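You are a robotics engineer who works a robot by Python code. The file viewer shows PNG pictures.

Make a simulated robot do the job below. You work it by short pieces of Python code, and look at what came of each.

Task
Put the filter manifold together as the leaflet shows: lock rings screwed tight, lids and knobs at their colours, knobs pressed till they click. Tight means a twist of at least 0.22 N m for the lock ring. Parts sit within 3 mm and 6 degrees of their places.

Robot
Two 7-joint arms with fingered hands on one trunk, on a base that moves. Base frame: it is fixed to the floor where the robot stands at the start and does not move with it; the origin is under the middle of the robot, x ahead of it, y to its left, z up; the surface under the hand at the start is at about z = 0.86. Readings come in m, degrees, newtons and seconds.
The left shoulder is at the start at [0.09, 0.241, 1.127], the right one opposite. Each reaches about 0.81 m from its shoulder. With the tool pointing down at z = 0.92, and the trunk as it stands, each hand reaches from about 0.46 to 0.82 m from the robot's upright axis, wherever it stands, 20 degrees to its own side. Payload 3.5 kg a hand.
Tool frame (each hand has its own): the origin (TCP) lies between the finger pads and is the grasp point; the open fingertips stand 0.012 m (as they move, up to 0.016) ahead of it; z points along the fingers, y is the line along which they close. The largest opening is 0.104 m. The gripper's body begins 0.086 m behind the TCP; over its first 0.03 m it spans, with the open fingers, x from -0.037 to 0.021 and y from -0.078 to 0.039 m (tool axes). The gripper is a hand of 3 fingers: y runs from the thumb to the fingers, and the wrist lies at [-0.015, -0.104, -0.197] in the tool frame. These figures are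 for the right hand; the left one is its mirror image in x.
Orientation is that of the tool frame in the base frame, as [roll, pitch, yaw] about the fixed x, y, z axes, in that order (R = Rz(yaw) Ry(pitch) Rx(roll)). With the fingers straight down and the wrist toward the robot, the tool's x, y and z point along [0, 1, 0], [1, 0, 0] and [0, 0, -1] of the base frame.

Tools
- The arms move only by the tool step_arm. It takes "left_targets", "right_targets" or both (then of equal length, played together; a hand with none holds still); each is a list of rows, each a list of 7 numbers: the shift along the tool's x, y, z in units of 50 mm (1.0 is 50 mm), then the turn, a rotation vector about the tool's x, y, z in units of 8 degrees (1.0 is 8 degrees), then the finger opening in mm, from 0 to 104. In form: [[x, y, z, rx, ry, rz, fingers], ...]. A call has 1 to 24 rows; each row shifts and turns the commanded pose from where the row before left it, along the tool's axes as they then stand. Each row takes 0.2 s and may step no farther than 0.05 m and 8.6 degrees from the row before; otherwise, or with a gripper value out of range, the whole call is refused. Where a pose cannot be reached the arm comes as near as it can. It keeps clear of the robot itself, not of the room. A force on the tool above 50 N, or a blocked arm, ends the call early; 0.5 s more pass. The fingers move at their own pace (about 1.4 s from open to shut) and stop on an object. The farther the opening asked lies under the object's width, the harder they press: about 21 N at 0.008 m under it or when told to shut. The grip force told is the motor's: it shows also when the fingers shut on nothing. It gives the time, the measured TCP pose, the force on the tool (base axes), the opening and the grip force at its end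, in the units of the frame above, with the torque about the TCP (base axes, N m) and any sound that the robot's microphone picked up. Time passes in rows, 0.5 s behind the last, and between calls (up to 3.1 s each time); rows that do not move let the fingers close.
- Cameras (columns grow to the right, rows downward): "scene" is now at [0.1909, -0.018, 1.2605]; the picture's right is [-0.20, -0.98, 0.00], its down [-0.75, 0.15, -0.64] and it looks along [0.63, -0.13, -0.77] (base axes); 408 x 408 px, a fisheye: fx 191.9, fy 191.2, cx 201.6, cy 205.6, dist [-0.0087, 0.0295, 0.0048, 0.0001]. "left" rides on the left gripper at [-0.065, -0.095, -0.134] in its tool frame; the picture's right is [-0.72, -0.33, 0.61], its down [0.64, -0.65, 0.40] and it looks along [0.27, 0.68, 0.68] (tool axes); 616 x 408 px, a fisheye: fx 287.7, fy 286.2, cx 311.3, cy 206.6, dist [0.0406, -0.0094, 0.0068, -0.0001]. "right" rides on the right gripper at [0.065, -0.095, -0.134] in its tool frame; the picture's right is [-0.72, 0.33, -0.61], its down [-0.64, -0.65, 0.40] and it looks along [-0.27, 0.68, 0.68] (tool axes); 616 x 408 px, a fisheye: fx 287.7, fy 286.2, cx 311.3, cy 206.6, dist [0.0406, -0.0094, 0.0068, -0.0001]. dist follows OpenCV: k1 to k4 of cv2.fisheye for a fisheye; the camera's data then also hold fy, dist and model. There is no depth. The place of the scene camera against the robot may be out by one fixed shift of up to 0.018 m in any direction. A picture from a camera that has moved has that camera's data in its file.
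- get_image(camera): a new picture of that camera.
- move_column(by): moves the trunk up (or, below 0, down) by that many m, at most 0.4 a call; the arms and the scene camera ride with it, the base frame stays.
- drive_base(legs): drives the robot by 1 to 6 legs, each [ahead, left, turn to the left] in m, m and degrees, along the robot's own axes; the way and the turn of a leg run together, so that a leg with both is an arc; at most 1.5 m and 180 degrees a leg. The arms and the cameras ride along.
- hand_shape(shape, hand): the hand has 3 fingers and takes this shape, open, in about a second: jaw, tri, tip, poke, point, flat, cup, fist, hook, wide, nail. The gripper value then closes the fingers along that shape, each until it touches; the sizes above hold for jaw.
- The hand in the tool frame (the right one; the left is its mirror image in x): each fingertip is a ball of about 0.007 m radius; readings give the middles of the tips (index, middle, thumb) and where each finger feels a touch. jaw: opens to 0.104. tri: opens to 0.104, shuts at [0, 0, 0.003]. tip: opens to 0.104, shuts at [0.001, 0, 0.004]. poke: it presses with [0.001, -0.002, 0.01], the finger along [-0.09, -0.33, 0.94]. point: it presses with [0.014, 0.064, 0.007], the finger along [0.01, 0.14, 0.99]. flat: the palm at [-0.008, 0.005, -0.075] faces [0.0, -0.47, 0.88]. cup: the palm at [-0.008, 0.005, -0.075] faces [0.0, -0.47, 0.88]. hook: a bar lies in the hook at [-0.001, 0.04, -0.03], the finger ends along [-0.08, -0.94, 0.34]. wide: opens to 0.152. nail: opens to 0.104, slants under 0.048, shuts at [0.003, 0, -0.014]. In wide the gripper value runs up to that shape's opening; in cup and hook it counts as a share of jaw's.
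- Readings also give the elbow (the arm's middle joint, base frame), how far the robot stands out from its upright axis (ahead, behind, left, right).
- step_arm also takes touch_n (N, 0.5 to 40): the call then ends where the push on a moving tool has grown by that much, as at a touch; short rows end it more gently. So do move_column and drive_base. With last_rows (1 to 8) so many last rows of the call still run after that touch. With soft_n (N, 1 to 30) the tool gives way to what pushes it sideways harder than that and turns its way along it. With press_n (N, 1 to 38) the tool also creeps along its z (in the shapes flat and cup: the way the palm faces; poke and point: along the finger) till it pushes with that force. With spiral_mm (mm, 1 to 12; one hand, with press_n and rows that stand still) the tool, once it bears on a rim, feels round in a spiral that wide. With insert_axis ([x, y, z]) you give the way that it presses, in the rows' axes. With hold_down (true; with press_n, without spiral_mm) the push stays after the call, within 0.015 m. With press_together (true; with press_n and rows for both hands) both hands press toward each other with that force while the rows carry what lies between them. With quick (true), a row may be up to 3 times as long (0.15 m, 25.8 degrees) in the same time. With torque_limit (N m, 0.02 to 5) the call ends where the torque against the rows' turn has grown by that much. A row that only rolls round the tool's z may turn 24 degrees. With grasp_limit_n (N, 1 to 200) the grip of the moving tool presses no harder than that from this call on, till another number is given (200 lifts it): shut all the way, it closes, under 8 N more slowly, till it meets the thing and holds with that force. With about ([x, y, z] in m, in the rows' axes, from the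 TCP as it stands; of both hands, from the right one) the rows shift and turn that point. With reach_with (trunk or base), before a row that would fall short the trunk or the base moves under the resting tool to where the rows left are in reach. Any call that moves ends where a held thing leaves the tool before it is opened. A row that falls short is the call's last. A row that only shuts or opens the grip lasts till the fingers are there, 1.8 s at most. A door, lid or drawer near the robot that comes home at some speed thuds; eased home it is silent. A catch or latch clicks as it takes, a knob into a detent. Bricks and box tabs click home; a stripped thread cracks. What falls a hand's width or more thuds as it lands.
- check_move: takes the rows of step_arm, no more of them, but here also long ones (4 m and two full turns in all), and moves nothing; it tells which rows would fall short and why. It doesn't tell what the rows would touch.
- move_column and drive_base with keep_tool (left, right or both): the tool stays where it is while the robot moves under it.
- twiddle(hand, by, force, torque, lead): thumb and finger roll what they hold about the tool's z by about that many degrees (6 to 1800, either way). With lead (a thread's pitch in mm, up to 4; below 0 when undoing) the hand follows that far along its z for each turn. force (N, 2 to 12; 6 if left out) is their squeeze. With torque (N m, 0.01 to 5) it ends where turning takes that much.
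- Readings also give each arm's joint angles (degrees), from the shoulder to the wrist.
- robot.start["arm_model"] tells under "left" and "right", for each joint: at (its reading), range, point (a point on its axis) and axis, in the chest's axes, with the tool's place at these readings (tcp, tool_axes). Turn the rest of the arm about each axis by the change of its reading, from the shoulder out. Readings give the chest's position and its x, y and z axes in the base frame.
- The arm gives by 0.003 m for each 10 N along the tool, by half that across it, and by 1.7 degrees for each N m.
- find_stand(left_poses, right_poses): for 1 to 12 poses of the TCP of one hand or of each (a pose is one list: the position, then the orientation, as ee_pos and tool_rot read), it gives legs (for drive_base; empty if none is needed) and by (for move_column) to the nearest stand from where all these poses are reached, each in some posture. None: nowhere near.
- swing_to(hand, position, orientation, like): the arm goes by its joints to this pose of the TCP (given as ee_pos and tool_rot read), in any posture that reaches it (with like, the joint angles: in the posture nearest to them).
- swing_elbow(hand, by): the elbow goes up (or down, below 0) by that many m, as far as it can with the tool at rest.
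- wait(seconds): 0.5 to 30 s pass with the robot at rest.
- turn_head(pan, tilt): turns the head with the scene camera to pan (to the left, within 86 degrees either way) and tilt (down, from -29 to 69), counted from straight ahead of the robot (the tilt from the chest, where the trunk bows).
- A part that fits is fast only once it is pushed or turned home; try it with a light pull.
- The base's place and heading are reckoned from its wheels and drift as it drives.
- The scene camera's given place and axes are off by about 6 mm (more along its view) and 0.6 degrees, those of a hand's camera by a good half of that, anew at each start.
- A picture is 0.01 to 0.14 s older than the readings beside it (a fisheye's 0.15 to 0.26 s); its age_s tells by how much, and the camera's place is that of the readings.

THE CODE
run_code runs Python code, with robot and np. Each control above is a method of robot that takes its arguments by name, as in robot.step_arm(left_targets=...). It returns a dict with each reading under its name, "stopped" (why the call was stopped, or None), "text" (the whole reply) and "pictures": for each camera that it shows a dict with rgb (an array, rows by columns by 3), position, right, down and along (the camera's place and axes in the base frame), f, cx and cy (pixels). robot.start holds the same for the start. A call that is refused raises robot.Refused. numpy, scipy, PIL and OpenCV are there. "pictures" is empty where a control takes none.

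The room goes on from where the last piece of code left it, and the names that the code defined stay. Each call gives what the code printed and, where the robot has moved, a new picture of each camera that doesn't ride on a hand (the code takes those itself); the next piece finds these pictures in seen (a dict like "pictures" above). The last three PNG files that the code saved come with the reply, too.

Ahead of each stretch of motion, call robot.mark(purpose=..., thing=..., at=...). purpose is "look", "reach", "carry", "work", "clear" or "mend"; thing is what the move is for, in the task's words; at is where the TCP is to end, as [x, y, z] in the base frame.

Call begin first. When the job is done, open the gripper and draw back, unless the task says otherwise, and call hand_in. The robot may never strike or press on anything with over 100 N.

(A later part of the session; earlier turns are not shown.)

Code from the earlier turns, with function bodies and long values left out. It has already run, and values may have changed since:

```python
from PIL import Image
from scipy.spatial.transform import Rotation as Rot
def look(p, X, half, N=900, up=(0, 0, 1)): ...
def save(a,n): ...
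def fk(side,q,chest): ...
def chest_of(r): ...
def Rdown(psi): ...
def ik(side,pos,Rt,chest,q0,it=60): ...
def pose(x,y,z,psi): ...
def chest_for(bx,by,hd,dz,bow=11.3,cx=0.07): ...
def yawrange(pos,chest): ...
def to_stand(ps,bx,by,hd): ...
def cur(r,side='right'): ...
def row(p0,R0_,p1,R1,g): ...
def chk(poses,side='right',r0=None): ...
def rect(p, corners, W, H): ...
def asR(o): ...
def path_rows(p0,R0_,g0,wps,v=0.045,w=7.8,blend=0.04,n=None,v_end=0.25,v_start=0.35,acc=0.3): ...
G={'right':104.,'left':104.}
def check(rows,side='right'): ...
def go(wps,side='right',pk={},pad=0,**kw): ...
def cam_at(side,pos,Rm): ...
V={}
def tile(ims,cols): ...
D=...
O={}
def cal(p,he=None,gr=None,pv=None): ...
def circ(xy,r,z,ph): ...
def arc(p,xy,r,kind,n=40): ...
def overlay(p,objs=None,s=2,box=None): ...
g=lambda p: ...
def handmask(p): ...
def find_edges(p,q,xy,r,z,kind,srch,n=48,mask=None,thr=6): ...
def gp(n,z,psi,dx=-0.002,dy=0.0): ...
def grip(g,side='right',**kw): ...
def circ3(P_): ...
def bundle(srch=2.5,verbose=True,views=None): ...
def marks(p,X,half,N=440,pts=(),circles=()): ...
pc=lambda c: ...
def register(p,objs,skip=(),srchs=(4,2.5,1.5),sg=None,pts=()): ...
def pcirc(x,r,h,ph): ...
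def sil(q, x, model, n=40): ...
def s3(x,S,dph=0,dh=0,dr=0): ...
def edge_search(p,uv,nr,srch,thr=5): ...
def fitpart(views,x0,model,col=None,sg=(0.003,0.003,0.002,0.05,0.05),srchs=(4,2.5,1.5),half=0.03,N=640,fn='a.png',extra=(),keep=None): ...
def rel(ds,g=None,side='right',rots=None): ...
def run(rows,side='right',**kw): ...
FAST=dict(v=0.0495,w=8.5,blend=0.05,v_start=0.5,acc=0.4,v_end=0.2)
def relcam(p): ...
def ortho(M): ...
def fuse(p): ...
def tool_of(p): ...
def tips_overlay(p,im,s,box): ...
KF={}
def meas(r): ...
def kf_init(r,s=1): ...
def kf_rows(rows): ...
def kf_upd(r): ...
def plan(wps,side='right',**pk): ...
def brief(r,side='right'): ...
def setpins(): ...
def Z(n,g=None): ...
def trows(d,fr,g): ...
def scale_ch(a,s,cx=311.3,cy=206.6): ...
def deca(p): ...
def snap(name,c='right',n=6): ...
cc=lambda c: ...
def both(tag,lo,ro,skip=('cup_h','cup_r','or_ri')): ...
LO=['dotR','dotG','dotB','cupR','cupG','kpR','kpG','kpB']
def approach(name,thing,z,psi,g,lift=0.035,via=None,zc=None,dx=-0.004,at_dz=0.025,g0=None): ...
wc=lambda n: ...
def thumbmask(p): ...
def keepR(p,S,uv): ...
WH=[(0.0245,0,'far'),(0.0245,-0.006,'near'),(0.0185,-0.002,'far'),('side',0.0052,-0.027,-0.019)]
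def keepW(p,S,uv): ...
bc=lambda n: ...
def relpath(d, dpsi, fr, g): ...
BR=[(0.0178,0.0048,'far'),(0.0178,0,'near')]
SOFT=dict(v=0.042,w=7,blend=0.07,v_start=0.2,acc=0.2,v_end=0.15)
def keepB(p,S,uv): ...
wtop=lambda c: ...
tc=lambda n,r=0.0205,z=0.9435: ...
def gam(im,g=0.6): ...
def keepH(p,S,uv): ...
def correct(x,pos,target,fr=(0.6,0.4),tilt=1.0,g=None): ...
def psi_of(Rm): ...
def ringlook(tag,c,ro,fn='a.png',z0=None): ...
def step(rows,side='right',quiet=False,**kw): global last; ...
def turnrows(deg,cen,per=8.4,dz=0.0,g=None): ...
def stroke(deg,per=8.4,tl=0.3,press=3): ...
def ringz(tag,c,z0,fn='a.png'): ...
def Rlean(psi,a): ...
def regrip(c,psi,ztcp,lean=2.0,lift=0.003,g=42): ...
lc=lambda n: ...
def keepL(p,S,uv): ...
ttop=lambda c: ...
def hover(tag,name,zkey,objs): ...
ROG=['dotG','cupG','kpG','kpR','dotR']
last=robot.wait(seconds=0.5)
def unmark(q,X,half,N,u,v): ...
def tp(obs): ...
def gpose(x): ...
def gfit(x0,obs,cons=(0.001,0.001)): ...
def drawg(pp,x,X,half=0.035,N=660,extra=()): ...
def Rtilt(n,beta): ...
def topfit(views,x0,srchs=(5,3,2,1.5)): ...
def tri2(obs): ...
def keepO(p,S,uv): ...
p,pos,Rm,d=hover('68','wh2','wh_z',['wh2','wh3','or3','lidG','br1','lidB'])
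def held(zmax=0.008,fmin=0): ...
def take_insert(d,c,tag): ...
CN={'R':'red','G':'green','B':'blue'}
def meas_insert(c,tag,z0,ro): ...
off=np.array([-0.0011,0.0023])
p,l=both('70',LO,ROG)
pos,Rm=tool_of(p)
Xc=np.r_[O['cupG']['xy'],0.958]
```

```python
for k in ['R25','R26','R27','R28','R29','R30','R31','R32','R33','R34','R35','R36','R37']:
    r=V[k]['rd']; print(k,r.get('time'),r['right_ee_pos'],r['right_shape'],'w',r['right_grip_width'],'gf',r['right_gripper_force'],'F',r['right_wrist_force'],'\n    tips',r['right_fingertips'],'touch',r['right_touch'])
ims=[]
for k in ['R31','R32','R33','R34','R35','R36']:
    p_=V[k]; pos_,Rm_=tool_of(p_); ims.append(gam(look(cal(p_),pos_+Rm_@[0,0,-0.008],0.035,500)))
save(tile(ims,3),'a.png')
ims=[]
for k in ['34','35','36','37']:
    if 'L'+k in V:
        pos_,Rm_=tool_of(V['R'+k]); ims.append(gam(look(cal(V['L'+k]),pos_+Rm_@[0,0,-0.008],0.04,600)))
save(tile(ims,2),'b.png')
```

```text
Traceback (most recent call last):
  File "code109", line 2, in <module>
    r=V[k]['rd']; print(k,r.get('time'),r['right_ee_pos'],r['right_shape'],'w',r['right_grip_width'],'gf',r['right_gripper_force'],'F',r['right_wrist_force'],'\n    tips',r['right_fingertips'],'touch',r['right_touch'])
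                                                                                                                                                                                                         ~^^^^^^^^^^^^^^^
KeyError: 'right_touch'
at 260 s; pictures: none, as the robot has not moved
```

```python
def held(zmax=0.008,fmin=0):
    T=last.get('right_touch'); return T is not None and all(t is not None for t in T) and max(t[2] for t in T)<zmax and last['right_gripper_force']>fmin
for k in ['R25','R26','R27','R28','R29','R30','R31','R32','R33','R34','R35','R36','R37']:
    r=V[k]['rd']; print(k,r.get('time'),r['right_ee_pos'],r['right_shape'],'w',r['right_grip_width'],'gf',r['right_gripper_force'],'F',r['right_wrist_force'],'\n    tips',r['right_fingertips'],'touch',r.get('right_touch'))
ims=[]
for k in ['R31','R32','R33','R34','R35','R36']:
    p_=V[k]; pos_,Rm_=tool_of(p_); ims.append(gam(look(cal(p_),pos_+Rm_@[0,0,-0.008],0.035,500)))
save(tile(ims,3),'a.png')
ims=[]
for k in ['34','35','36','37']:
    if 'L'+k in V:
        pos_,Rm_=tool_of(V['R'+k]); ims.append(gam(look(cal(V['L'+k]),pos_+Rm_@[0,0,-0.008],0.04,600)))
save(tile(ims,2),'b.png')
```

```text
R25 None [0.6252, -0.4125, 0.9309] nail w 0.0953 gf 0.1 F [-0.3, 0.0, -0.4] 
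    tips [[0.0006, 0.0553, 0.0036], [-0.009, -0.0041, -0.0417], [0.0004, -0.0588, 0.0014]] touch None
R26 None [0.6264, -0.4066, 0.8922] nail w 0.0468 gf 0.1 F [-0.4, -0.1, 0.0] 
    tips [[0.0007, 0.0303, -0.0126], [-0.0089, -0.0044, -0.0483], [0.0015, -0.03, -0.0144]] touch None
R27 None [0.6262, -0.4093, 0.8594] nail w 0.0463 gf 0.0 F [-0.4, 0.0, 3.0] 
    tips [[0.0005, 0.0307, -0.0136], [-0.0088, -0.0043, -0.047], [0.0016, -0.0314, -0.0149]] touch [[0.0048, 0.0268, -0.0059], None, [-0.0025, -0.0266, -0.006]]
R28 None [0.627, -0.4083, 0.8593] nail w 0.0356 gf 2.9 F [0.9, 0.8, 2.1] 
    tips [[0.0025, 0.0237, -0.0138], [-0.0088, -0.0043, -0.047], [0.0017, -0.025, -0.0153]] touch [[0.0058, 0.0192, -0.0099], None, [0.0008, -0.0177, -0.0132]]
R29 None [0.6245, -0.4068, 0.8695] nail w 0.0215 gf 0.0 F [-0.5, -0.3, -0.2] 
    tips [[0.003, 0.0165, -0.0144], [-0.0088, -0.0043, -0.047], [0.0016, -0.0189, -0.0153]] touch None
R30 None [0.6244, -0.4071, 0.8697] nail w 0.0447 gf 0.1 F [0.5, 0.1, 0.5] 
    tips [[0.0011, 0.0297, -0.014], [-0.0088, -0.0043, -0.047], [0.0012, -0.031, -0.0153]] touch None
R31 None [0.6268, -0.4125, 0.8582] nail w 0.0305 gf 6.4 F [0.2, -1.0, 2.2] 
    tips [[0.002, 0.0219, -0.0137], [-0.0088, -0.0034, -0.0583], [0.0025, -0.0241, -0.0148]] touch [[0.004, 0.0182, -0.0125], None, [0.0029, -0.0177, -0.0119]]
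R32 None [0.6253, -0.4114, 0.8776] nail w 0.0311 gf 3.5 F [-0.5, 0.4, 0.3] 
    tips [[0.002, 0.0219, -0.0137], [-0.0084, -0.0028, -0.0554], [0.0025, -0.0241, -0.0148]] touch [[0.0035, 0.0172, -0.0118], None, [0.0051, -0.0183, -0.0085]]
R33 None [0.6257, -0.4112, 0.8776] nail w 0.0308 gf 3.6 F [-0.1, 0.1, -0.1] 
    tips [[0.002, 0.0219, -0.0137], [-0.0087, -0.0043, -0.0543], [0.0025, -0.0241, -0.0148]] touch [[0.0033, 0.0168, -0.0117], None, [0.0053, -0.0195, -0.0088]]
R34 None [0.5328, 0.2676, 0.9673] nail w 0.0283 gf 3.2 F [-0.8, -0.2, -0.2] 
    tips [[0.002, 0.0214, -0.014], [-0.0087, -0.0043, -0.0543], [0.0018, -0.0246, -0.014]] touch [[0.0053, 0.0173, -0.0071], None, [0.0049, -0.0187, -0.0081]]
R35 None [0.5345, 0.2642, 0.962] nail w 0.0283 gf 3.4 F [-0.2, 0.0, -0.6] 
    tips [[0.002, 0.0214, -0.014], [-0.0095, -0.0041, -0.0537], [0.0018, -0.0246, -0.014]] touch [[0.0052, 0.0169, -0.0068], None, [0.0046, -0.0187, -0.0076]]
R36 None [0.5364, 0.2654, 0.9558] nail w 0.0287 gf 3.2 F [0.4, 0.0, -0.3] 
    tips [[0.002, 0.0214, -0.014], [-0.0095, -0.0041, -0.0537], [0.002, -0.0241, -0.0144]] touch [[0.005, 0.0174, -0.0065], None, [0.0068, -0.0189, -0.0085]]
R37 None [0.5365, 0.2654, 0.9558] nail w 0.0413 gf 0.0 F [-0.2, 0.3, 0.3] 
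    tips [[0.0013, 0.0276, -0.0135], [-0.0096, -0.0041, -0.0479], [0.0005, -0.0293, -0.014]] touch None
at 260 s; pictures: a.png, b.png
```

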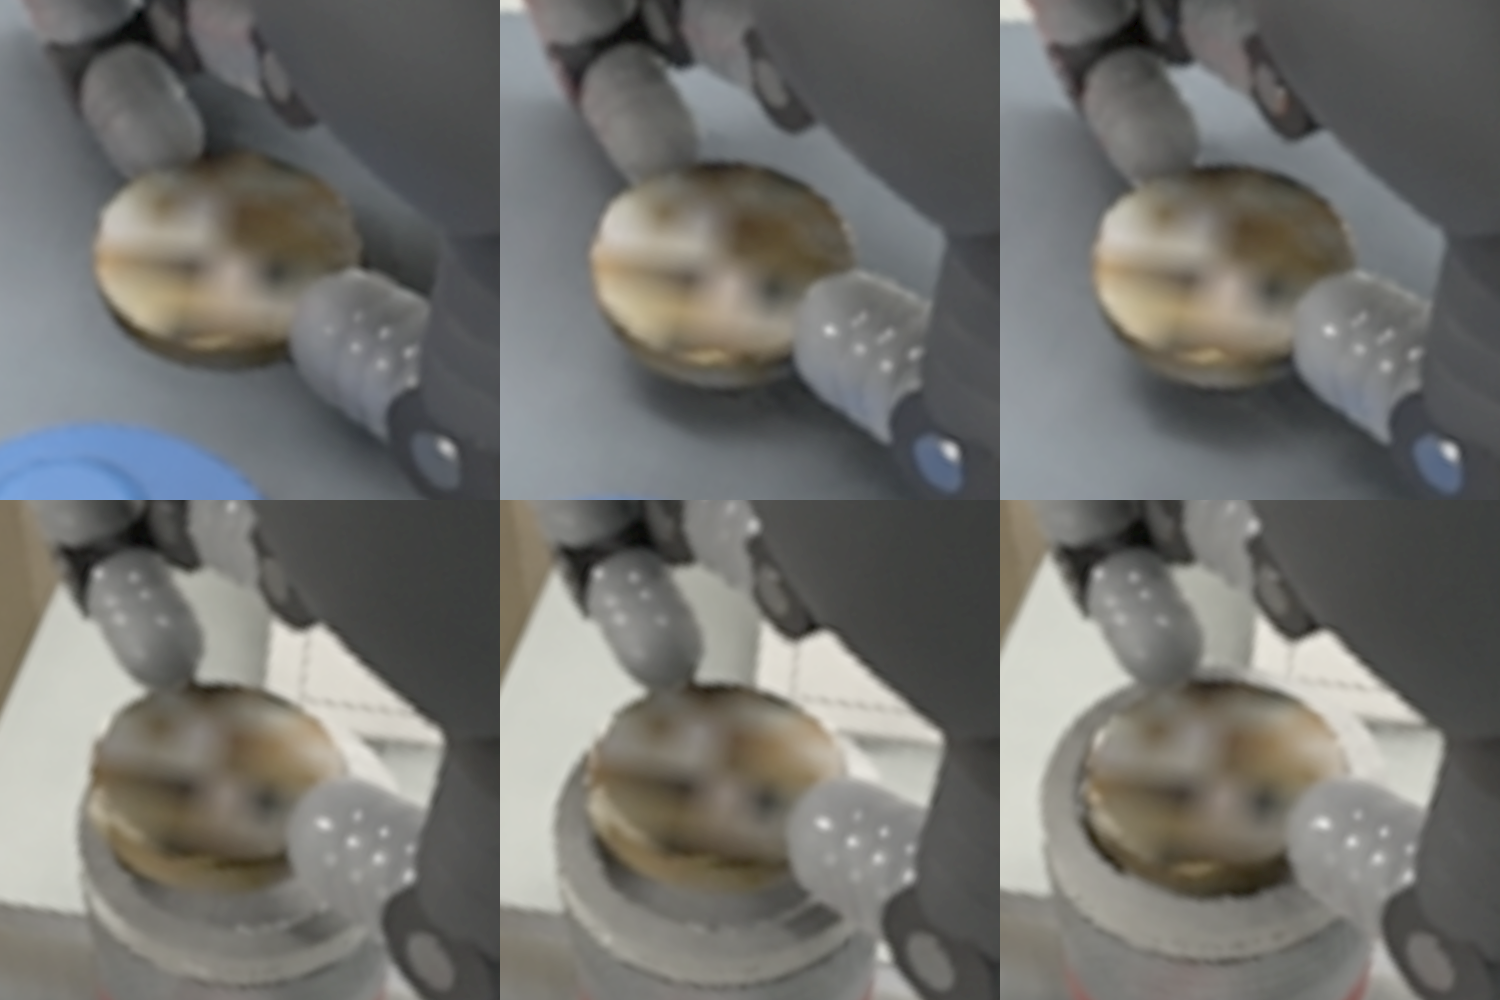

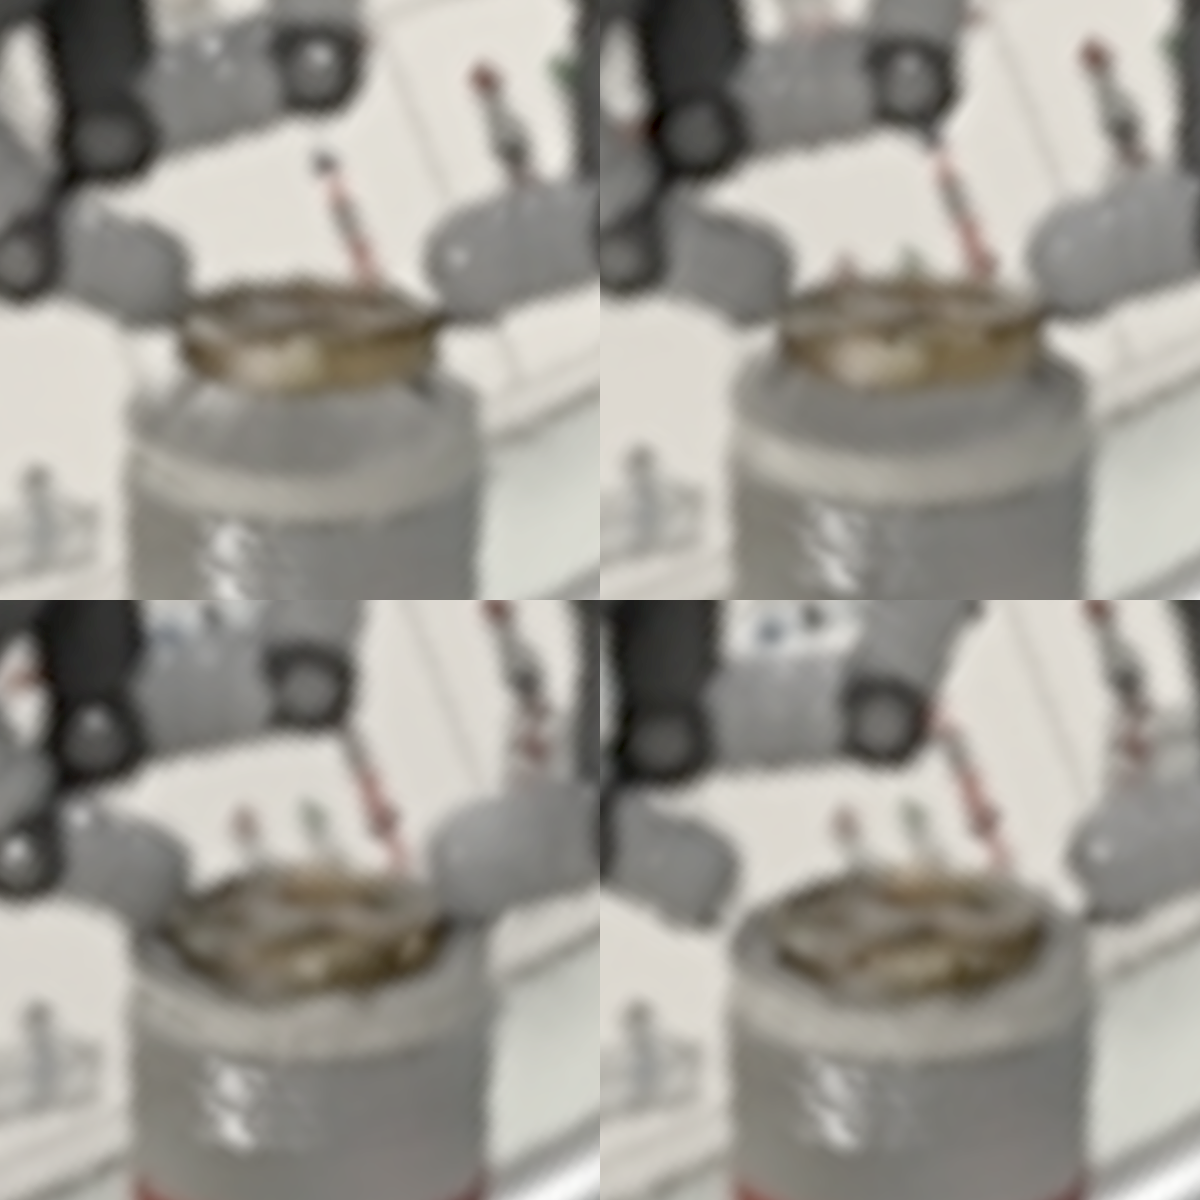

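```python
robot.mark(purpose='work',thing='white insert',at=KF['p'].tolist())
step(Z(4,34),press_n=7)
robot.mark(purpose='clear',thing='white insert',at=(KF['p']+[0,0,0.035]).tolist())
step(rel([[0,0,0.002]],34)+[[0,0,0,0,0,0,58]])
p,l=both('71',LO,ROG); pos,Rm=tool_of(p); print(pos.round(4))
Xc=np.r_[O['cupG']['xy'],0.958]
save(tile([marks(p,Xc,0.04,640,circles=wtop('G')),marks(l,Xc,0.04,640,circles=wtop('G'))],2),'a.png')
t=gp('br3',0.93,20,0.002)
wps=[(KF['p']+[0,0,0.04],KF['R'],58),(t+[0.01,0.03,0.06],20,70),(t,20,80)]
rows,ps_=plan(wps,**FAST); print(len(rows))
for p_,R_ in ps_: print(p_.round(3),end='')
print(); print(robot.check_move(right_targets=rows+trows([0,0,72],[0.5,0.5],80))['text'])
```

```text
t=260.9 right p=[0.5091, 0.1497, 0.9599] rpy=[179.7, 0.0, 124.9] F=[-0.04, -0.34, 4.27] M=[0.0, 0.02, -0.07] w=0.041 gf=11.9 stop=None
    {"right joints allow a turn about the tool's z of": [140.0, -40.0]} touch [[0.005, 0.0238, 0.003], [-0.0106, 0.0232, 0.0042], [-0.0008, -0.0244, 0.0036]] q [78.0, 22.0, -99.9, 105.7, 35.1, -64.4, 73.5]
t=262.3 right p=[0.5084, 0.1497, 0.9583] rpy=[179.8, 0.0, 124.9] F=[-0.1, 0.0, -0.4] M=[0.02, -0.02, 0.01] w=0.057 gf=0.0 stop=None
    {"right joints allow a turn about the tool's z of": [140.0, -40.0]} touch None q [77.8, 22.0, -100.0, 105.6, 35.1, -64.4, 73.5]
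    off cmd [ 0.6  0.4 -2.3] [-0.03  0.04 -0.04]
reg left 276 0.2 [-0.4  0.7 -0.7  0.5  0.4 -0.6]
reg right 143 0.22 [ 0.3  0.1 -0.  -0.   0.9  0.4]
[0.5086 0.1505 0.958 ]
16
[0.508 0.148 0.983][0.507 0.11  0.998][0.505 0.062 0.998][0.504 0.014 0.997][ 0.502 -0.033  0.996][ 0.501 -0.081  0.995][ 0.499 -0.129  0.995][ 0.498 -0.177  0.994][ 0.496 -0.225  0.993][ 0.495 -0.272  0.993][ 0.494 -0.32   0.992][ 0.492 -0.368  0.991][ 0.49  -0.416  0.988][ 0.485 -0.455  0.963][ 0.481 -0.469  0.938][ 0.48  -0.473  0.93 ]
every row is in reach
right fingertips at the last pose, as now bent (base frame): [[0.512, -0.455, 0.853], [0.518, -0.471, 0.853], [0.445, -0.486, 0.854]]
at 262 s; pictures: scene, a.png
```

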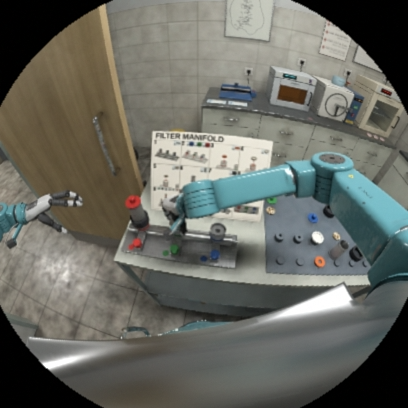

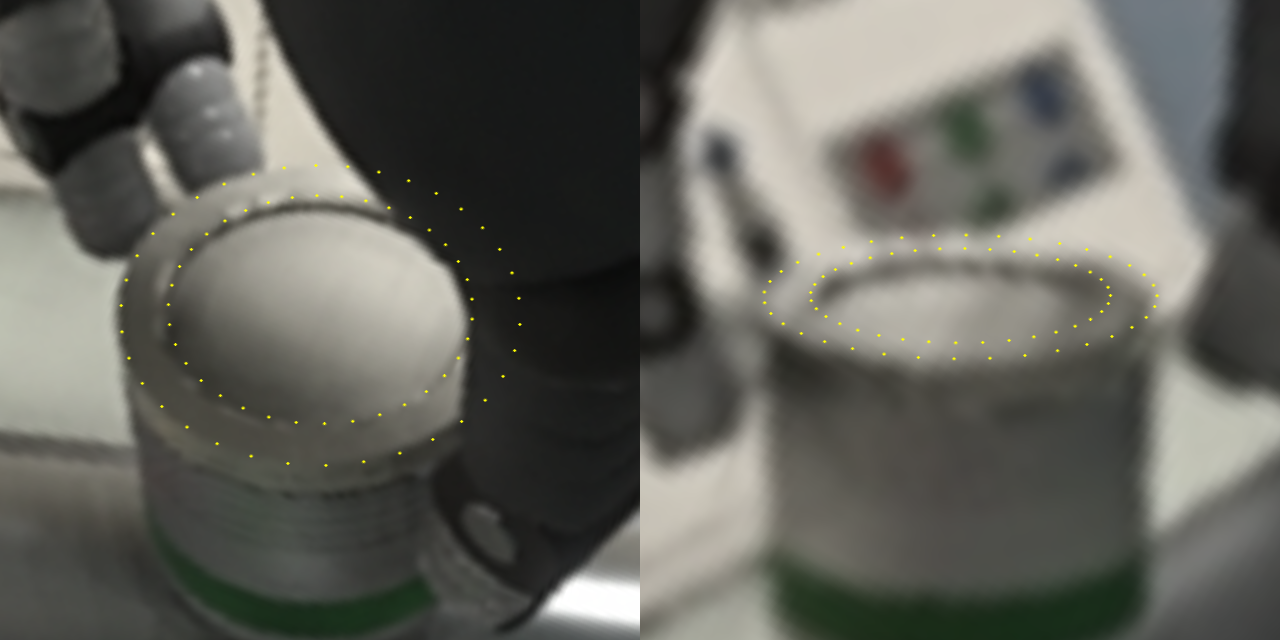

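```python
kf_init(last,2); KF['p']=(KF['p']+pos)/2
wps=[(KF['p']+[0,0,0.042],KF['R'],58),(t+[0.01,0.03,0.06],20,80),(t,20,100)]
rows,ps_=plan(wps,**dict(FAST,v_start=0.35)); print(len(rows))
robot.mark(purpose='reach',thing='brass disc',at=(t-[0,0,0.071]).tolist())
run(rows)
last=robot.hand_shape(shape='nail',hand='right'); G['right']=104; brief(last)
p,pos,Rm,d=hover('72','br3','br_z',['br3','wh3','ring2','lidB','tube3','ring3'])
x=fitpart([p],np.r_[O['br3']['xy'],D['mat'],0,0],BR,None,sg=(0.003,0.003,0.0005,0.005,0.005),half=0.035,keep=keepB)
print('disc bottom in tool',(Rm.T@(x[:3]-pos)*1000).round(1))
```

```text
16
t=266.0 right p=[0.4799, -0.4735, 0.9293] rpy=[180.0, 0.1, 109.8] F=[0.3, 0.3, -0.1] M=[0.02, -0.03, -0.01] w=0.1007 gf=0.1 stop=None
    {"right joints allow a turn about the tool's z of": [10.0, -80.0]} touch None q [93.8, 100.7, -125.7, 83.2, 134.7, -27.0, -60.6]
    off cmd [ 0.3 -1.4 -0.4] [-0.07 -0.04 -0.17]
t=266.9 right p=[0.4801, -0.4731, 0.9294] rpy=[180.0, 0.1, 109.9] F=[0.8, 0.2, 0.4] M=[-0.01, 0.0, 0.0] w=0.103 gf=0.1 stop=None
    {} touch None q [93.7, 100.7, -125.6, 83.4, 134.5, -26.9, -60.4]
reg right 136 0.24 [-0.6  1.1  0.3 -2.4 -0.8 -3.5]
br3 in tool [ 2.3 -0.1 58.5]
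fit [ 0.4793 -0.4697  0.8664] tilt [-0. -0.] sd [0.3 0.2 0.5] [0.3 0.3] [34]
disc bottom in tool [ 3.4  0.6 62.8]
at 267 s; pictures: scene, b.png, a.png
```

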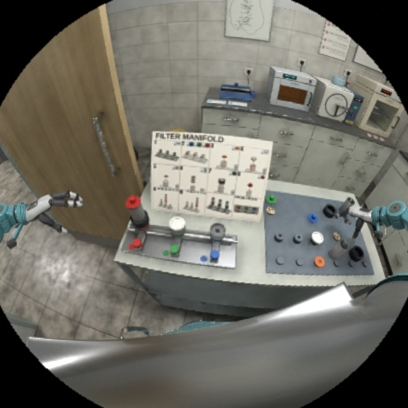

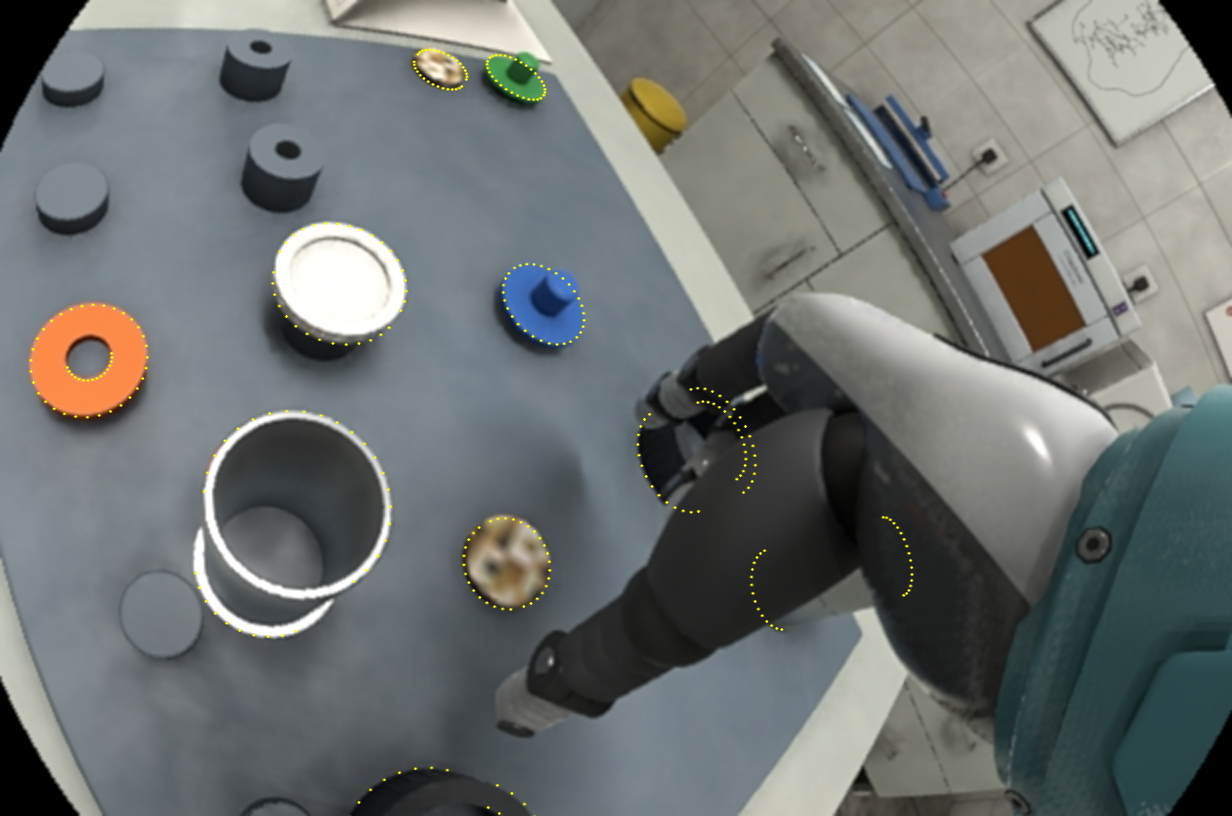

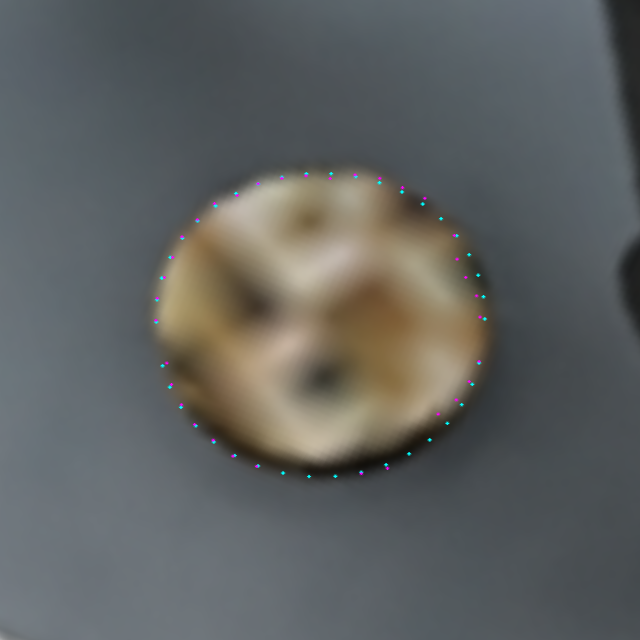

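```python
pD,posD,RmD,xD=p,pos,Rm,x
ims=[]
for k,z0 in [('R27',-0.0065),('R28',-0.0065),('R31',-0.007),('R32',-0.005),('R33',-0.005),('R34',-0.003),('R36',-0.003)]:
    p_=V[k]; pos_,Rm_=tool_of(p_)
    x_=fitpart([p_],np.r_[pos_+Rm_@[0.005,0,z0],0,0],BR,None,sg=(0.004,0.004,0.0007,0.03,0.03),half=0.03,keep=keepB,N=400,fn='t.png',srchs=(6,4,2.5,1.5))
    print(k,'in tool',(Rm_.T@(x_[:3]-pos_)*1000).round(1)); ims.append(np.array(Image.open('t.png')))
save(tile(ims,4),'a.png')
```

```text
fit [ 0.6267 -0.4068  0.8671] tilt [ 0.1 -1.7] sd [0.6 0.2 0.6] [1.  0.8] [31]
R27 in tool [ 0.3  0.  -7. ]
fit [ 0.6272 -0.4082  0.8659] tilt [-0.1 -1.3] sd [0.6 0.2 0.6] [1.1 0.9] [26]
R28 in tool [-0.2  0.3 -6.8]
fit [ 0.6256 -0.4061  0.8662] tilt [-0.6 -1.1] sd [0.6 0.1 0.6] [1.1 0.9] [29]
R31 in tool [ 3.9 -0.2 -7.3]
fit [ 0.6247 -0.4053  0.8815] tilt [-0.3 -2.8] sd [0.5 0.1 0.6] [1.2 1. ] [32]
R32 in tool [ 4.7  0.  -5.2]
fit [ 0.6246 -0.4062  0.8836] tilt [ 0.2 -2.3] sd [0.5 0.2 0.6] [1.1 0.8] [30]
R33 in tool [ 4.6 -0.4 -5.1]
fit [0.5287 0.275  0.9704] tilt [1.4 1.4] sd [0.5 0.1 0.6] [1.1 0.8] [32]
R34 in tool [ 5.9 -0.1 -2.8]
fit [0.5314 0.2714 0.9597] tilt [ 0.1 -1.5] sd [0.5 0.2 0.6] [1.2 0.8] [31]
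R36 in tool [ 6.2 -0.7 -3.5]
at 267 s; pictures: t.png, a.png
```

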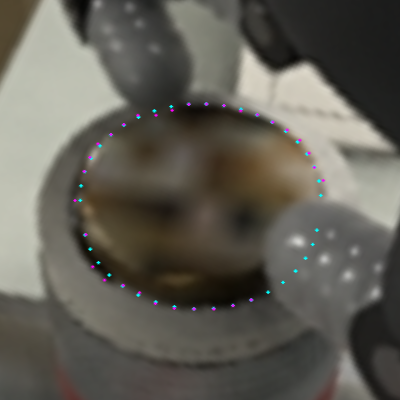

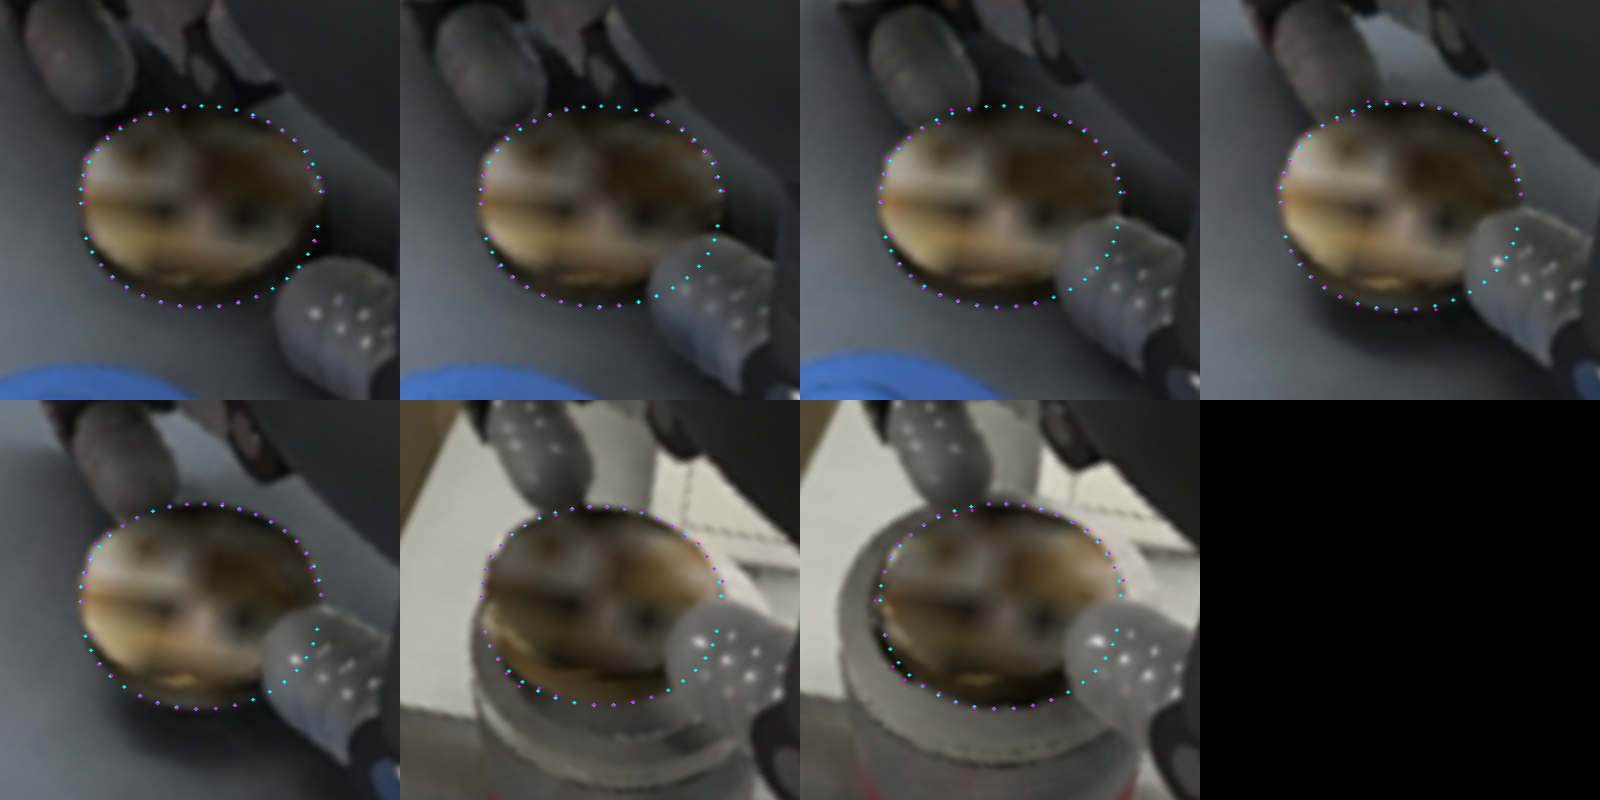

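```python
dB=RmD.T@(xD[:3]-posD)*1000
dd=np.array([dB[0]-2.8,dB[1]-0.0,dB[2]+4.0])
robot.mark(purpose='reach',thing='brass disc',at=(posD+RmD@(dd+[0,0,2.5])/1000).tolist())
fr=np.array([8,12,12,12,12,8,3.]); fr/=fr.sum()
run(trows(dd,fr,46)+Z(1,46))
def meas_disc_mat(tag,name,objs):
    p=snap('R'+tag); register(p,objs,skip=['cup_h','cup_r'],srchs=(5,3,1.5)); pos,Rm=tool_of(p)
    x=fitpart([p],np.r_[O[name]['xy'],D['mat'],0,0],BR,None,sg=(0.003,0.003,0.0005,0.005,0.005),half=0.035,keep=keepB)
    d=Rm.T@(x[:3]-pos)*1000; print('disc bottom in tool',d.round(1),last['right_fingertips']); return p,pos,Rm,x,d
O['br3']['xy']=xD[:2].copy()
p,pos,Rm,x,dB=meas_disc_mat('73','br3',['br3','wh3','lidB','tube3','or3'])
```

```text
t=270.0 right p=[0.4809, -0.4718, 0.8623] rpy=[180.0, 0.1, 109.9] F=[-0.2, 0.4, 0.4] M=[0.04, -0.02, -0.04] w=0.0467 gf=0.1 stop=None
    {"right joints allow a turn about the tool's z of": [50.0, 0.0]} touch None q [165.8, 134.8, -146.9, 73.6, 76.5, -60.6, -53.7]
    off cmd [ 1.6  1.1 -1.2] [-0.03  0.01 -0.11]
reg right 136 0.2 [ 0.1  0.3  0.9  0.7 -1.5 -0.9]
fit [ 0.4792 -0.4701  0.867 ] tilt [-0.  -0.1] sd [0.4 0.1 0.4] [0.3 0.3] [34]
disc bottom in tool [ 2.1 -2.4 -3.9] [[0.0009, 0.0306, -0.0142], [-0.0085, -0.0038, -0.0464], [0.0015, -0.0308, -0.0141]]
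at 270 s; pictures: scene, a.png
```

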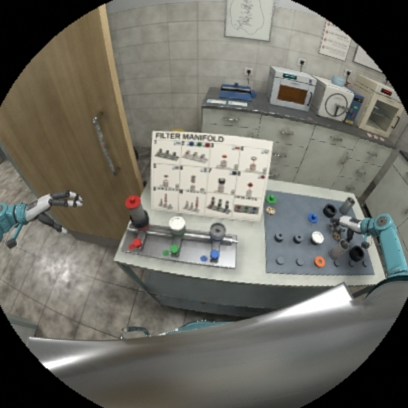

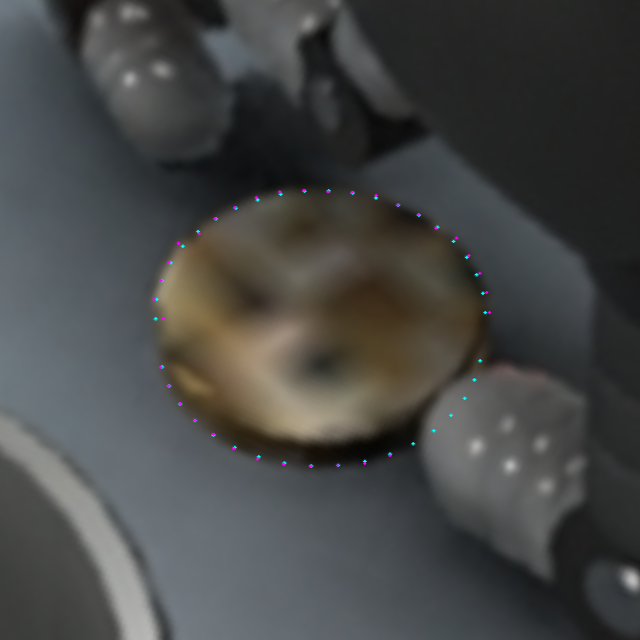

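```python
robot.mark(purpose='reach',thing='brass disc',at=(pos+Rm@[-0.0006,-0.0022,0.003]).tolist())
step(trows([dB[0]-2.7,dB[1]+0.1,1.2],[0.7,0.3],46)+Z(5,46),press_n=3)
step(Z(8,0),press_n=3,grasp_limit_n=6)
p,pos,Rm,x,dB=meas_disc_mat('74','br3',['br3','wh3','lidB','tube3','or3'])
p0=KF['p']; tgt=gp('cupG',0.967,35,0.0035,0)
wps=[(p0+[0,0,0.065],KF['R'],0),(np.array([0.53,-0.33,0.935]),28,0),(np.array([0.50,-0.10,0.975]),35,0),(tgt+[0,-0.03,0.014],35,0),(tgt,35,0)]
rows,ps_=plan(wps,**SOFT); print(len(rows))
for p_,R_ in ps_: print(p_.round(3),end='')
print(); print(robot.check_move(right_targets=rows[:24])['text'])
```

```text
t=271.7 right p=[0.4801, -0.4741, 0.8595] rpy=[180.0, 0.2, 109.8] F=[-0.07, 0.16, 3.23] M=[0.0, 0.01, -0.02] w=0.0454 gf=0.2 stop=None
    {"right joints allow a turn about the tool's z of": [50.0, 0.0]} touch [[0.0039, 0.0271, -0.0058], None, [-0.0016, -0.0252, -0.0058]] q [165.7, 134.9, -146.8, 73.1, 76.8, -60.4, -54.5]
t=273.8 right p=[0.48, -0.4744, 0.8591] rpy=[179.9, 0.2, 109.8] F=[0.0, -0.35, 2.88] M=[-0.03, 0.0, 0.0] w=0.0298 gf=6.1 stop=None
    {"right joints allow a turn about the tool's z of": [50.0, 0.0]} touch [[0.0031, 0.0172, -0.0117], None, [0.0023, -0.0195, -0.0114]] q [165.8, 134.9, -146.9, 72.8, 76.9, -60.3, -54.7]
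reg right 131 0.17 [ 0.2  0.2  0.2 -1.3 -0.3  1. ]
fit [ 0.478  -0.4706  0.8669] tilt [-0.1 -0.1] sd [0.4 0.1 0.4] [0.3 0.3] [33]
disc bottom in tool [ 3.  -0.8 -7.5] [[0.0022, 0.0206, -0.0142], [-0.0096, -0.0032, -0.0573], [0.002, -0.0255, -0.0146]]
21
[ 0.479 -0.474  0.866][ 0.479 -0.474  0.882][ 0.481 -0.467  0.905][ 0.49  -0.442  0.922][ 0.504 -0.404  0.929][ 0.516 -0.366  0.932][ 0.522 -0.326  0.937][ 0.523 -0.286  0.943][ 0.519 -0.246  0.95 ][ 0.514 -0.206  0.957][ 0.509 -0.167  0.963][ 0.505 -0.127  0.969][ 0.503 -0.086  0.974][ 0.503 -0.046  0.976][ 0.505 -0.005  0.978][0.508 0.035 0.979][0.51  0.074 0.979][0.511 0.104 0.978][0.512 0.126 0.975][0.512 0.139 0.97 ][0.512 0.145 0.967]
right hand would fall short: row 6, 7, 8, 9, 10, 11, 12, 13, 14, 15, 16, 17, 18, 19, 20, 21 (row 6: joint 1, 3 at its end (1 is at the shoulder); short by 0.016 m and 1.0 degrees; another posture of the arm reaches the last pose; with reach_with the robot looks for a place from which the rows are in reach)
right fingertips at the last pose, as now bent (base frame): [[0.528, 0.158, 0.982], [0.514, 0.135, 1.024], [0.491, 0.132, 0.982]]
at 274 s; pictures: scene, a.png
```

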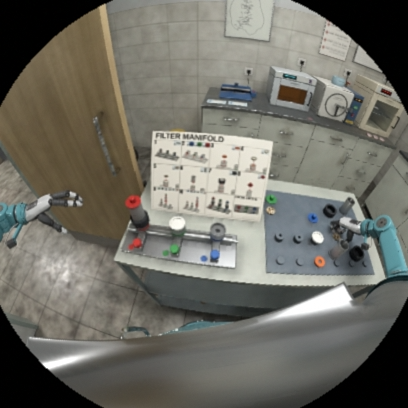

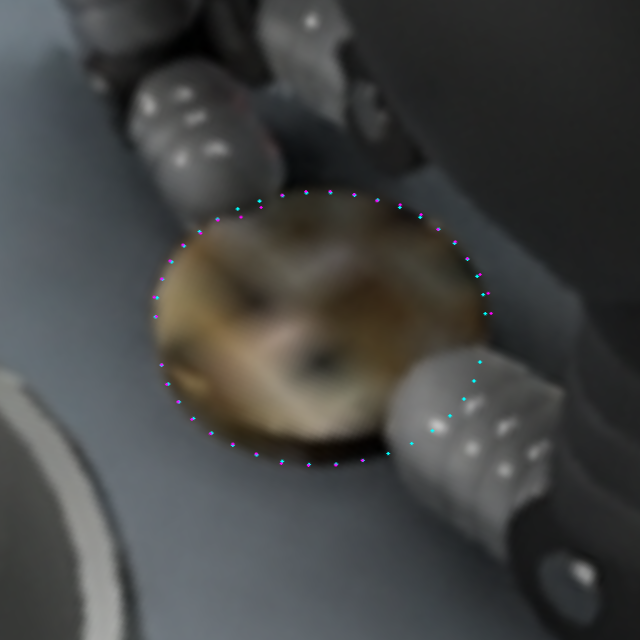

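```python
am=robot.start['arm_model']['right']; print({k:(v if k!='joints' else None) for k,v in am.items()} if isinstance(am,dict) else am)
print(last['right_elbow'])
def test(wps,pk=SOFT,show=False):
    rows,ps_=plan(wps,**pk); r=robot.check_move(right_targets=rows[:24])['text'].split('\n')[0]; print(len(rows),r[:230]); return rows,ps_
for psi1 in (20,5,-10,-25):
  for mid in ([0.53,-0.33,0.935],[0.58,-0.36,0.94],[0.53,-0.36,0.99]):
    print(psi1,mid,end=' ')
    test([(p0+[0,0,0.065],(20+psi1)/2,0),(np.array(mid),psi1,0),(np.array([0.50,-0.10,0.98]),(psi1+35)/2,0),(tgt+[0,-0.03,0.014],35,0),(tgt,35,0)])
```

```text
{'at': [34.98, 120.07, 17.29, 112.07, 118.0, -81.11, 27.89], 'range': [[-66.0, 170.0], [-23.0, 147.0], [-147.0, 147.0], [2.0, 144.0], [-164.0, 164.0], [-115.0, 115.0], [-172.0, 172.0]], 'point': [[0.02, -0.1735, 0.0], [0.02, -0.2405, 0.0], [-0.006, -0.3188, 0.0371], [-0.0484, -0.4973, 0.1456], [0.0128, -0.4774, 0.2135], [0.1446, -0.3897, 0.3174], [0.1857, -0.3897, 0.2807]], 'axis': [[0.0, -1.0, 0.0], [-0.8193, 0.0, -0.5734], [-0.2872, -0.8655, 0.4105], [-0.7173, 0.4783, 0.5066], [0.6962, 0.4632, 0.5484], [0.3124, -0.8833, 0.3496], [0.7462, 0.0004, -0.6658]], 'slides': [False, False, False, False, False, False, False], 'tcp': [0.2856, -0.3746, 0.1443], 'tool_axes': [[-0.001, 1.0, -0.0006], [0.9808, 0.0011, 0.1952], [0.1952, -0.0004, -0.9808]]}
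[0.1454, -0.3877, 1.1004]
20 [0.53, -0.33, 0.935] 21 right hand would fall short: row 6, 7, 8, 9, 10, 11, 12, 13, 14, 15, 16, 17, 18, 19, 20, 21 (row 6: joint 1, 3 at its end (1 is at the shoulder); short by 0.009 m and 0.0 degrees; another posture of the arm reaches the last pose; 
20 [0.58, -0.36, 0.94] 22 right hand would fall short: row 5, 6, 7, 8, 11, 12, 13, 14, 15, 16, 17, 18, 19, 20, 21, 22 (row 5: joint 1, 3 at its end (1 is at the shoulder); short by 0.011 m and 0.0 degrees; another posture of the arm reaches the last pose; 
20 [0.53, -0.36, 0.99] 21 right hand would fall short: row 7, 8, 9, 10, 11, 12, 13, 14, 15, 16, 17, 18, 19, 20, 21 (row 7: joint 1, 3 at its end (1 is at the shoulder); short by 0.019 m and 0.0 degrees; another posture of the arm reaches the last pose; wit
5 [0.53, -0.33, 0.935] 21 right hand would fall short: row 6, 7, 8, 9, 10, 11, 12, 13, 14, 15, 16, 17, 18, 19, 20, 21 (row 6: joint 1, 2, 3 at its end (1 is at the shoulder); short by 0.005 m and 0.0 degrees; another posture of the arm reaches the last pos
5 [0.58, -0.36, 0.94] 22 right hand would fall short: row 6, 7, 8, 10, 11, 12, 13, 14, 15, 16, 17, 18, 19, 20, 21, 22 (row 6: joint 1, 3 at its end (1 is at the shoulder); short by 0.041 m and 2.0 degrees; another posture of the arm reaches the last pose;
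5 [0.53, -0.36, 0.99] 21 right hand would fall short: row 7, 8, 9, 10, 11, 12, 13, 14, 15, 16, 17, 18, 19, 20, 21 (row 7: joint 1, 3 at its end (1 is at the shoulder); short by 0.019 m and 1.0 degrees; another posture of the arm reaches the last pose; wit
-10 [0.53, -0.33, 0.935] 22 right hand would fall short: row 7, 8, 9, 10, 11, 12, 13, 14, 15, 16, 17, 18, 19, 20, 21, 22 (row 7: joint 1, 2, 3 at its end (1 is at the shoulder); short by 0.028 m and 3.0 degrees; another posture of the arm reaches the last po
-10 [0.58, -0.36, 0.94] 22 right hand would fall short: row 6, 7, 8, 10, 11, 12, 13, 14, 15, 16, 17, 18, 19, 20, 21, 22 (row 6: joint 1, 3 at its end (1 is at the shoulder); short by 0.022 m and 2.0 degrees; another posture of the arm reaches the last pose;
-10 [0.53, -0.36, 0.99] 22 right hand would fall short: row 7, 8, 9, 10, 11, 12, 13, 14, 15, 16, 17, 18, 19, 20, 21, 22 (row 7: joint 1, 3 at its end (1 is at the shoulder); short by 0.008 m and 1.0 degrees; another posture of the arm reaches the last pose;
-25 [0.53, -0.33, 0.935] 23 right hand would fall short: row 8, 9, 10, 11, 12, 13, 14, 15, 16, 17, 18, 19, 20, 21, 22, 23 (row 8: joint 2, 3 at its end (1 is at the shoulder); short by 0.037 m and 5.0 degrees; another posture of the arm reaches the last pose
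-25 [0.58, -0.36, 0.94] 24 right hand would fall short: row 7, 8, 9, 11, 12, 13, 14, 15, 16, 17, 18, 19, 20, 21, 22, 23, 24 (row 7: joint 1, 3 at its end (1 is at the shoulder); short by 0.008 m and 1.0 degrees; another posture of the arm reaches the last p
-25 [0.53, -0.36, 0.99] 23 right hand would fall short: row 8, 9, 10, 11, 12, 13, 14, 15, 16, 17, 18, 19, 20, 21, 22, 23 (row 8: joint 1, 3 at its end (1 is at the shoulder); short by 0.02 m and 3.0 degrees; another posture of the arm reaches the last pose;
at 274 s; pictures: scene
```

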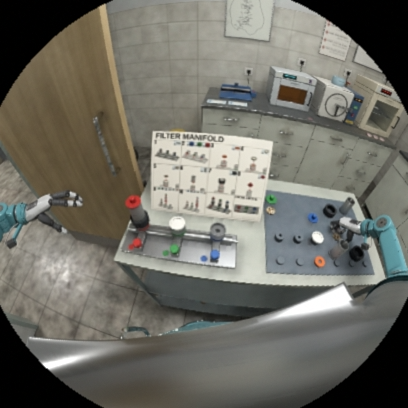

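```python
AT=np.array(am['at']); RNG=np.array(am['range']); PT=np.array(am['point']); AX=np.array(am['axis']); AX/=np.linalg.norm(AX,axis=1)[:,None]
TA=np.array(am['tool_axes']).T
print([k for k in last if 'chest' in k])
def chest(r=None):
    r=r or last; return np.array(r['chest position']),np.array(r['chest axes']).T
def fk(q,ch=None):
    cp,cR=ch or chest(); Rm=np.eye(3); t=np.zeros(3); pts=[]
    for i in range(7):
        pts.append(cp+cR@(Rm@PT[i]+t))
        Ri=Rot.from_rotvec(AX[i]*np.radians(q[i]-AT[i])).as_matrix(); t=t+Rm@(PT[i]-Ri@PT[i]); Rm=Rm@Ri
    return cp+cR@(Rm@np.array(am['tcp'])+t),cR@Rm@TA,np.array(pts)
q0=np.array(last['right_joint angles']); pp,RR,pts=fk(q0); print(pp.round(4),last['right_ee_pos'],np.degrees(Rot.from_matrix(ortho(RR)@cur(last)[1].T).as_rotvec()).round(1),pts.round(3),last['right_elbow'])
def jac(q):
    p_,R_,_=fk(q); J=np.zeros((6,7))
    for i in range(7):
        qq=q.copy(); qq[i]+=0.01; p2,R2,_=fk(qq); J[:3,i]=(p2-p_)/0.01; J[3:,i]=Rot.from_matrix(ortho(R2@R_.T)).as_rotvec()/0.01*0.2
    return J
def ik(q,p_,R_,it=30):
    q=q.copy()
    for _ in range(it):
        a,b,_=fk(q); e=np.r_[p_-a,Rot.from_matrix(ortho(R_@b.T)).as_rotvec()*0.2]
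        if np.linalg.norm(e)<1e-5: break
        dq=np.linalg.pinv(jac(q),1e-4)@e; q+=dq*min(1,10/np.abs(dq).max())
    return q
def manifold(q,p_,R_,n=40,stp=8,sgn=-1):
    q=ik(q,p_,R_); prev=None
    for k in range(n):
        nv=np.linalg.svd(jac(q))[2][-1]
        if prev is None: nv*=np.sign(nv[0])*sgn
        elif nv@prev<0: nv=-nv
        prev=nv
        if k%2==0: print(q.round(0),'elbow',fk(q)[2][3].round(3),'OUT' if ((q<RNG[:,0]-0.5)|(q>RNG[:,1]+0.5)).any() else '')
        q=ik(q+nv*stp,p_,R_)
manifold(q0,pp,RR,n=50,stp=8)
```

```text
['chest position', 'chest axes']
[ 0.4806 -0.4741  0.8583] [0.48, -0.4744, 0.8591] [ 0.1  0.1 -0. ] [[ 0.136 -0.091  1.3  ]
 [ 0.147 -0.157  1.3  ]
 [ 0.139 -0.224  1.239]
 [ 0.148 -0.385  1.1  ]
 [ 0.217 -0.442  1.073]
 [ 0.387 -0.524  1.056]
 [ 0.418 -0.512  1.012]] [0.1454, -0.3877, 1.1004]
[ 166.  135. -147.   73.   77.  -60.  -55.] elbow [ 0.148 -0.385  1.1  ] 
[ 160.  129. -153.   73.   86.  -53.  -53.] elbow [ 0.143 -0.405  1.126] OUT
[ 156.  122. -159.   73.   96.  -45.  -54.] elbow [ 0.145 -0.422  1.153] OUT
[ 151.  116. -165.   73.  107.  -38.  -56.] elbow [ 0.152 -0.435  1.179] OUT
[ 148.  110. -171.   73.  118.  -32.  -60.] elbow [ 0.162 -0.444  1.202] OUT
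[ 147.  105. -176.   73.  130.  -28.  -66.] elbow [ 0.174 -0.448  1.22 ] OUT
[ 146.  101. -182.   73.  142.  -25.  -73.] elbow [ 0.185 -0.451  1.235] OUT
[ 148.   98. -188.   73.  154.  -23.  -80.] elbow [ 0.195 -0.452  1.246] OUT
[ 153.   95. -197.   73.  163.  -22.  -87.] elbow [ 0.204 -0.452  1.254] OUT
[ 161.   94. -207.   73.  170.  -21.  -92.] elbow [ 0.209 -0.451  1.259] OUT
[ 171.   93. -219.   73.  175.  -21.  -95.] elbow [ 0.213 -0.451  1.262] OUT
[ 181.   92. -230.   73.  178.  -21.  -97.] elbow [ 0.216 -0.45   1.264] OUT
[ 192.   92. -242.   73.  180.  -21.  -99.] elbow [ 0.217 -0.45   1.266] OUT
[ 203.   92. -253.   73.  181.  -21. -100.] elbow [ 0.219 -0.45   1.267] OUT
[ 214.   92. -265.   73.  183.  -21. -101.] elbow [ 0.22  -0.45   1.268] OUT
[ 225.   92. -276.   73.  184.  -21. -102.] elbow [ 0.222 -0.449  1.269] OUT
[ 236.   92. -288.   73.  186.  -21. -103.] elbow [ 0.223 -0.449  1.27 ] OUT
[ 247.   92. -299.   73.  188.  -21. -104.] elbow [ 0.225 -0.449  1.271] OUT
[ 258.   92. -311.   73.  190.  -21. -106.] elbow [ 0.227 -0.448  1.272] OUT
[ 268.   93. -322.   73.  193.  -22. -108.] elbow [ 0.229 -0.448  1.274] OUT
[ 278.   94. -334.   73.  197.  -22. -111.] elbow [ 0.233 -0.447  1.277] OUT
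[ 286.   96. -344.   73.  204.  -23. -116.] elbow [ 0.24  -0.445  1.281] OUT
[ 290.   98. -353.   73.  214.  -24. -123.] elbow [ 0.251 -0.442  1.286] OUT
[ 292.  102. -359.   73.  226.  -27. -130.] elbow [ 0.266 -0.436  1.292] OUT
[ 291.  107. -365.   73.  238.  -31. -136.] elbow [ 0.284 -0.428  1.298] OUT
at 274 s; pictures: none, as the robot has not moved
```

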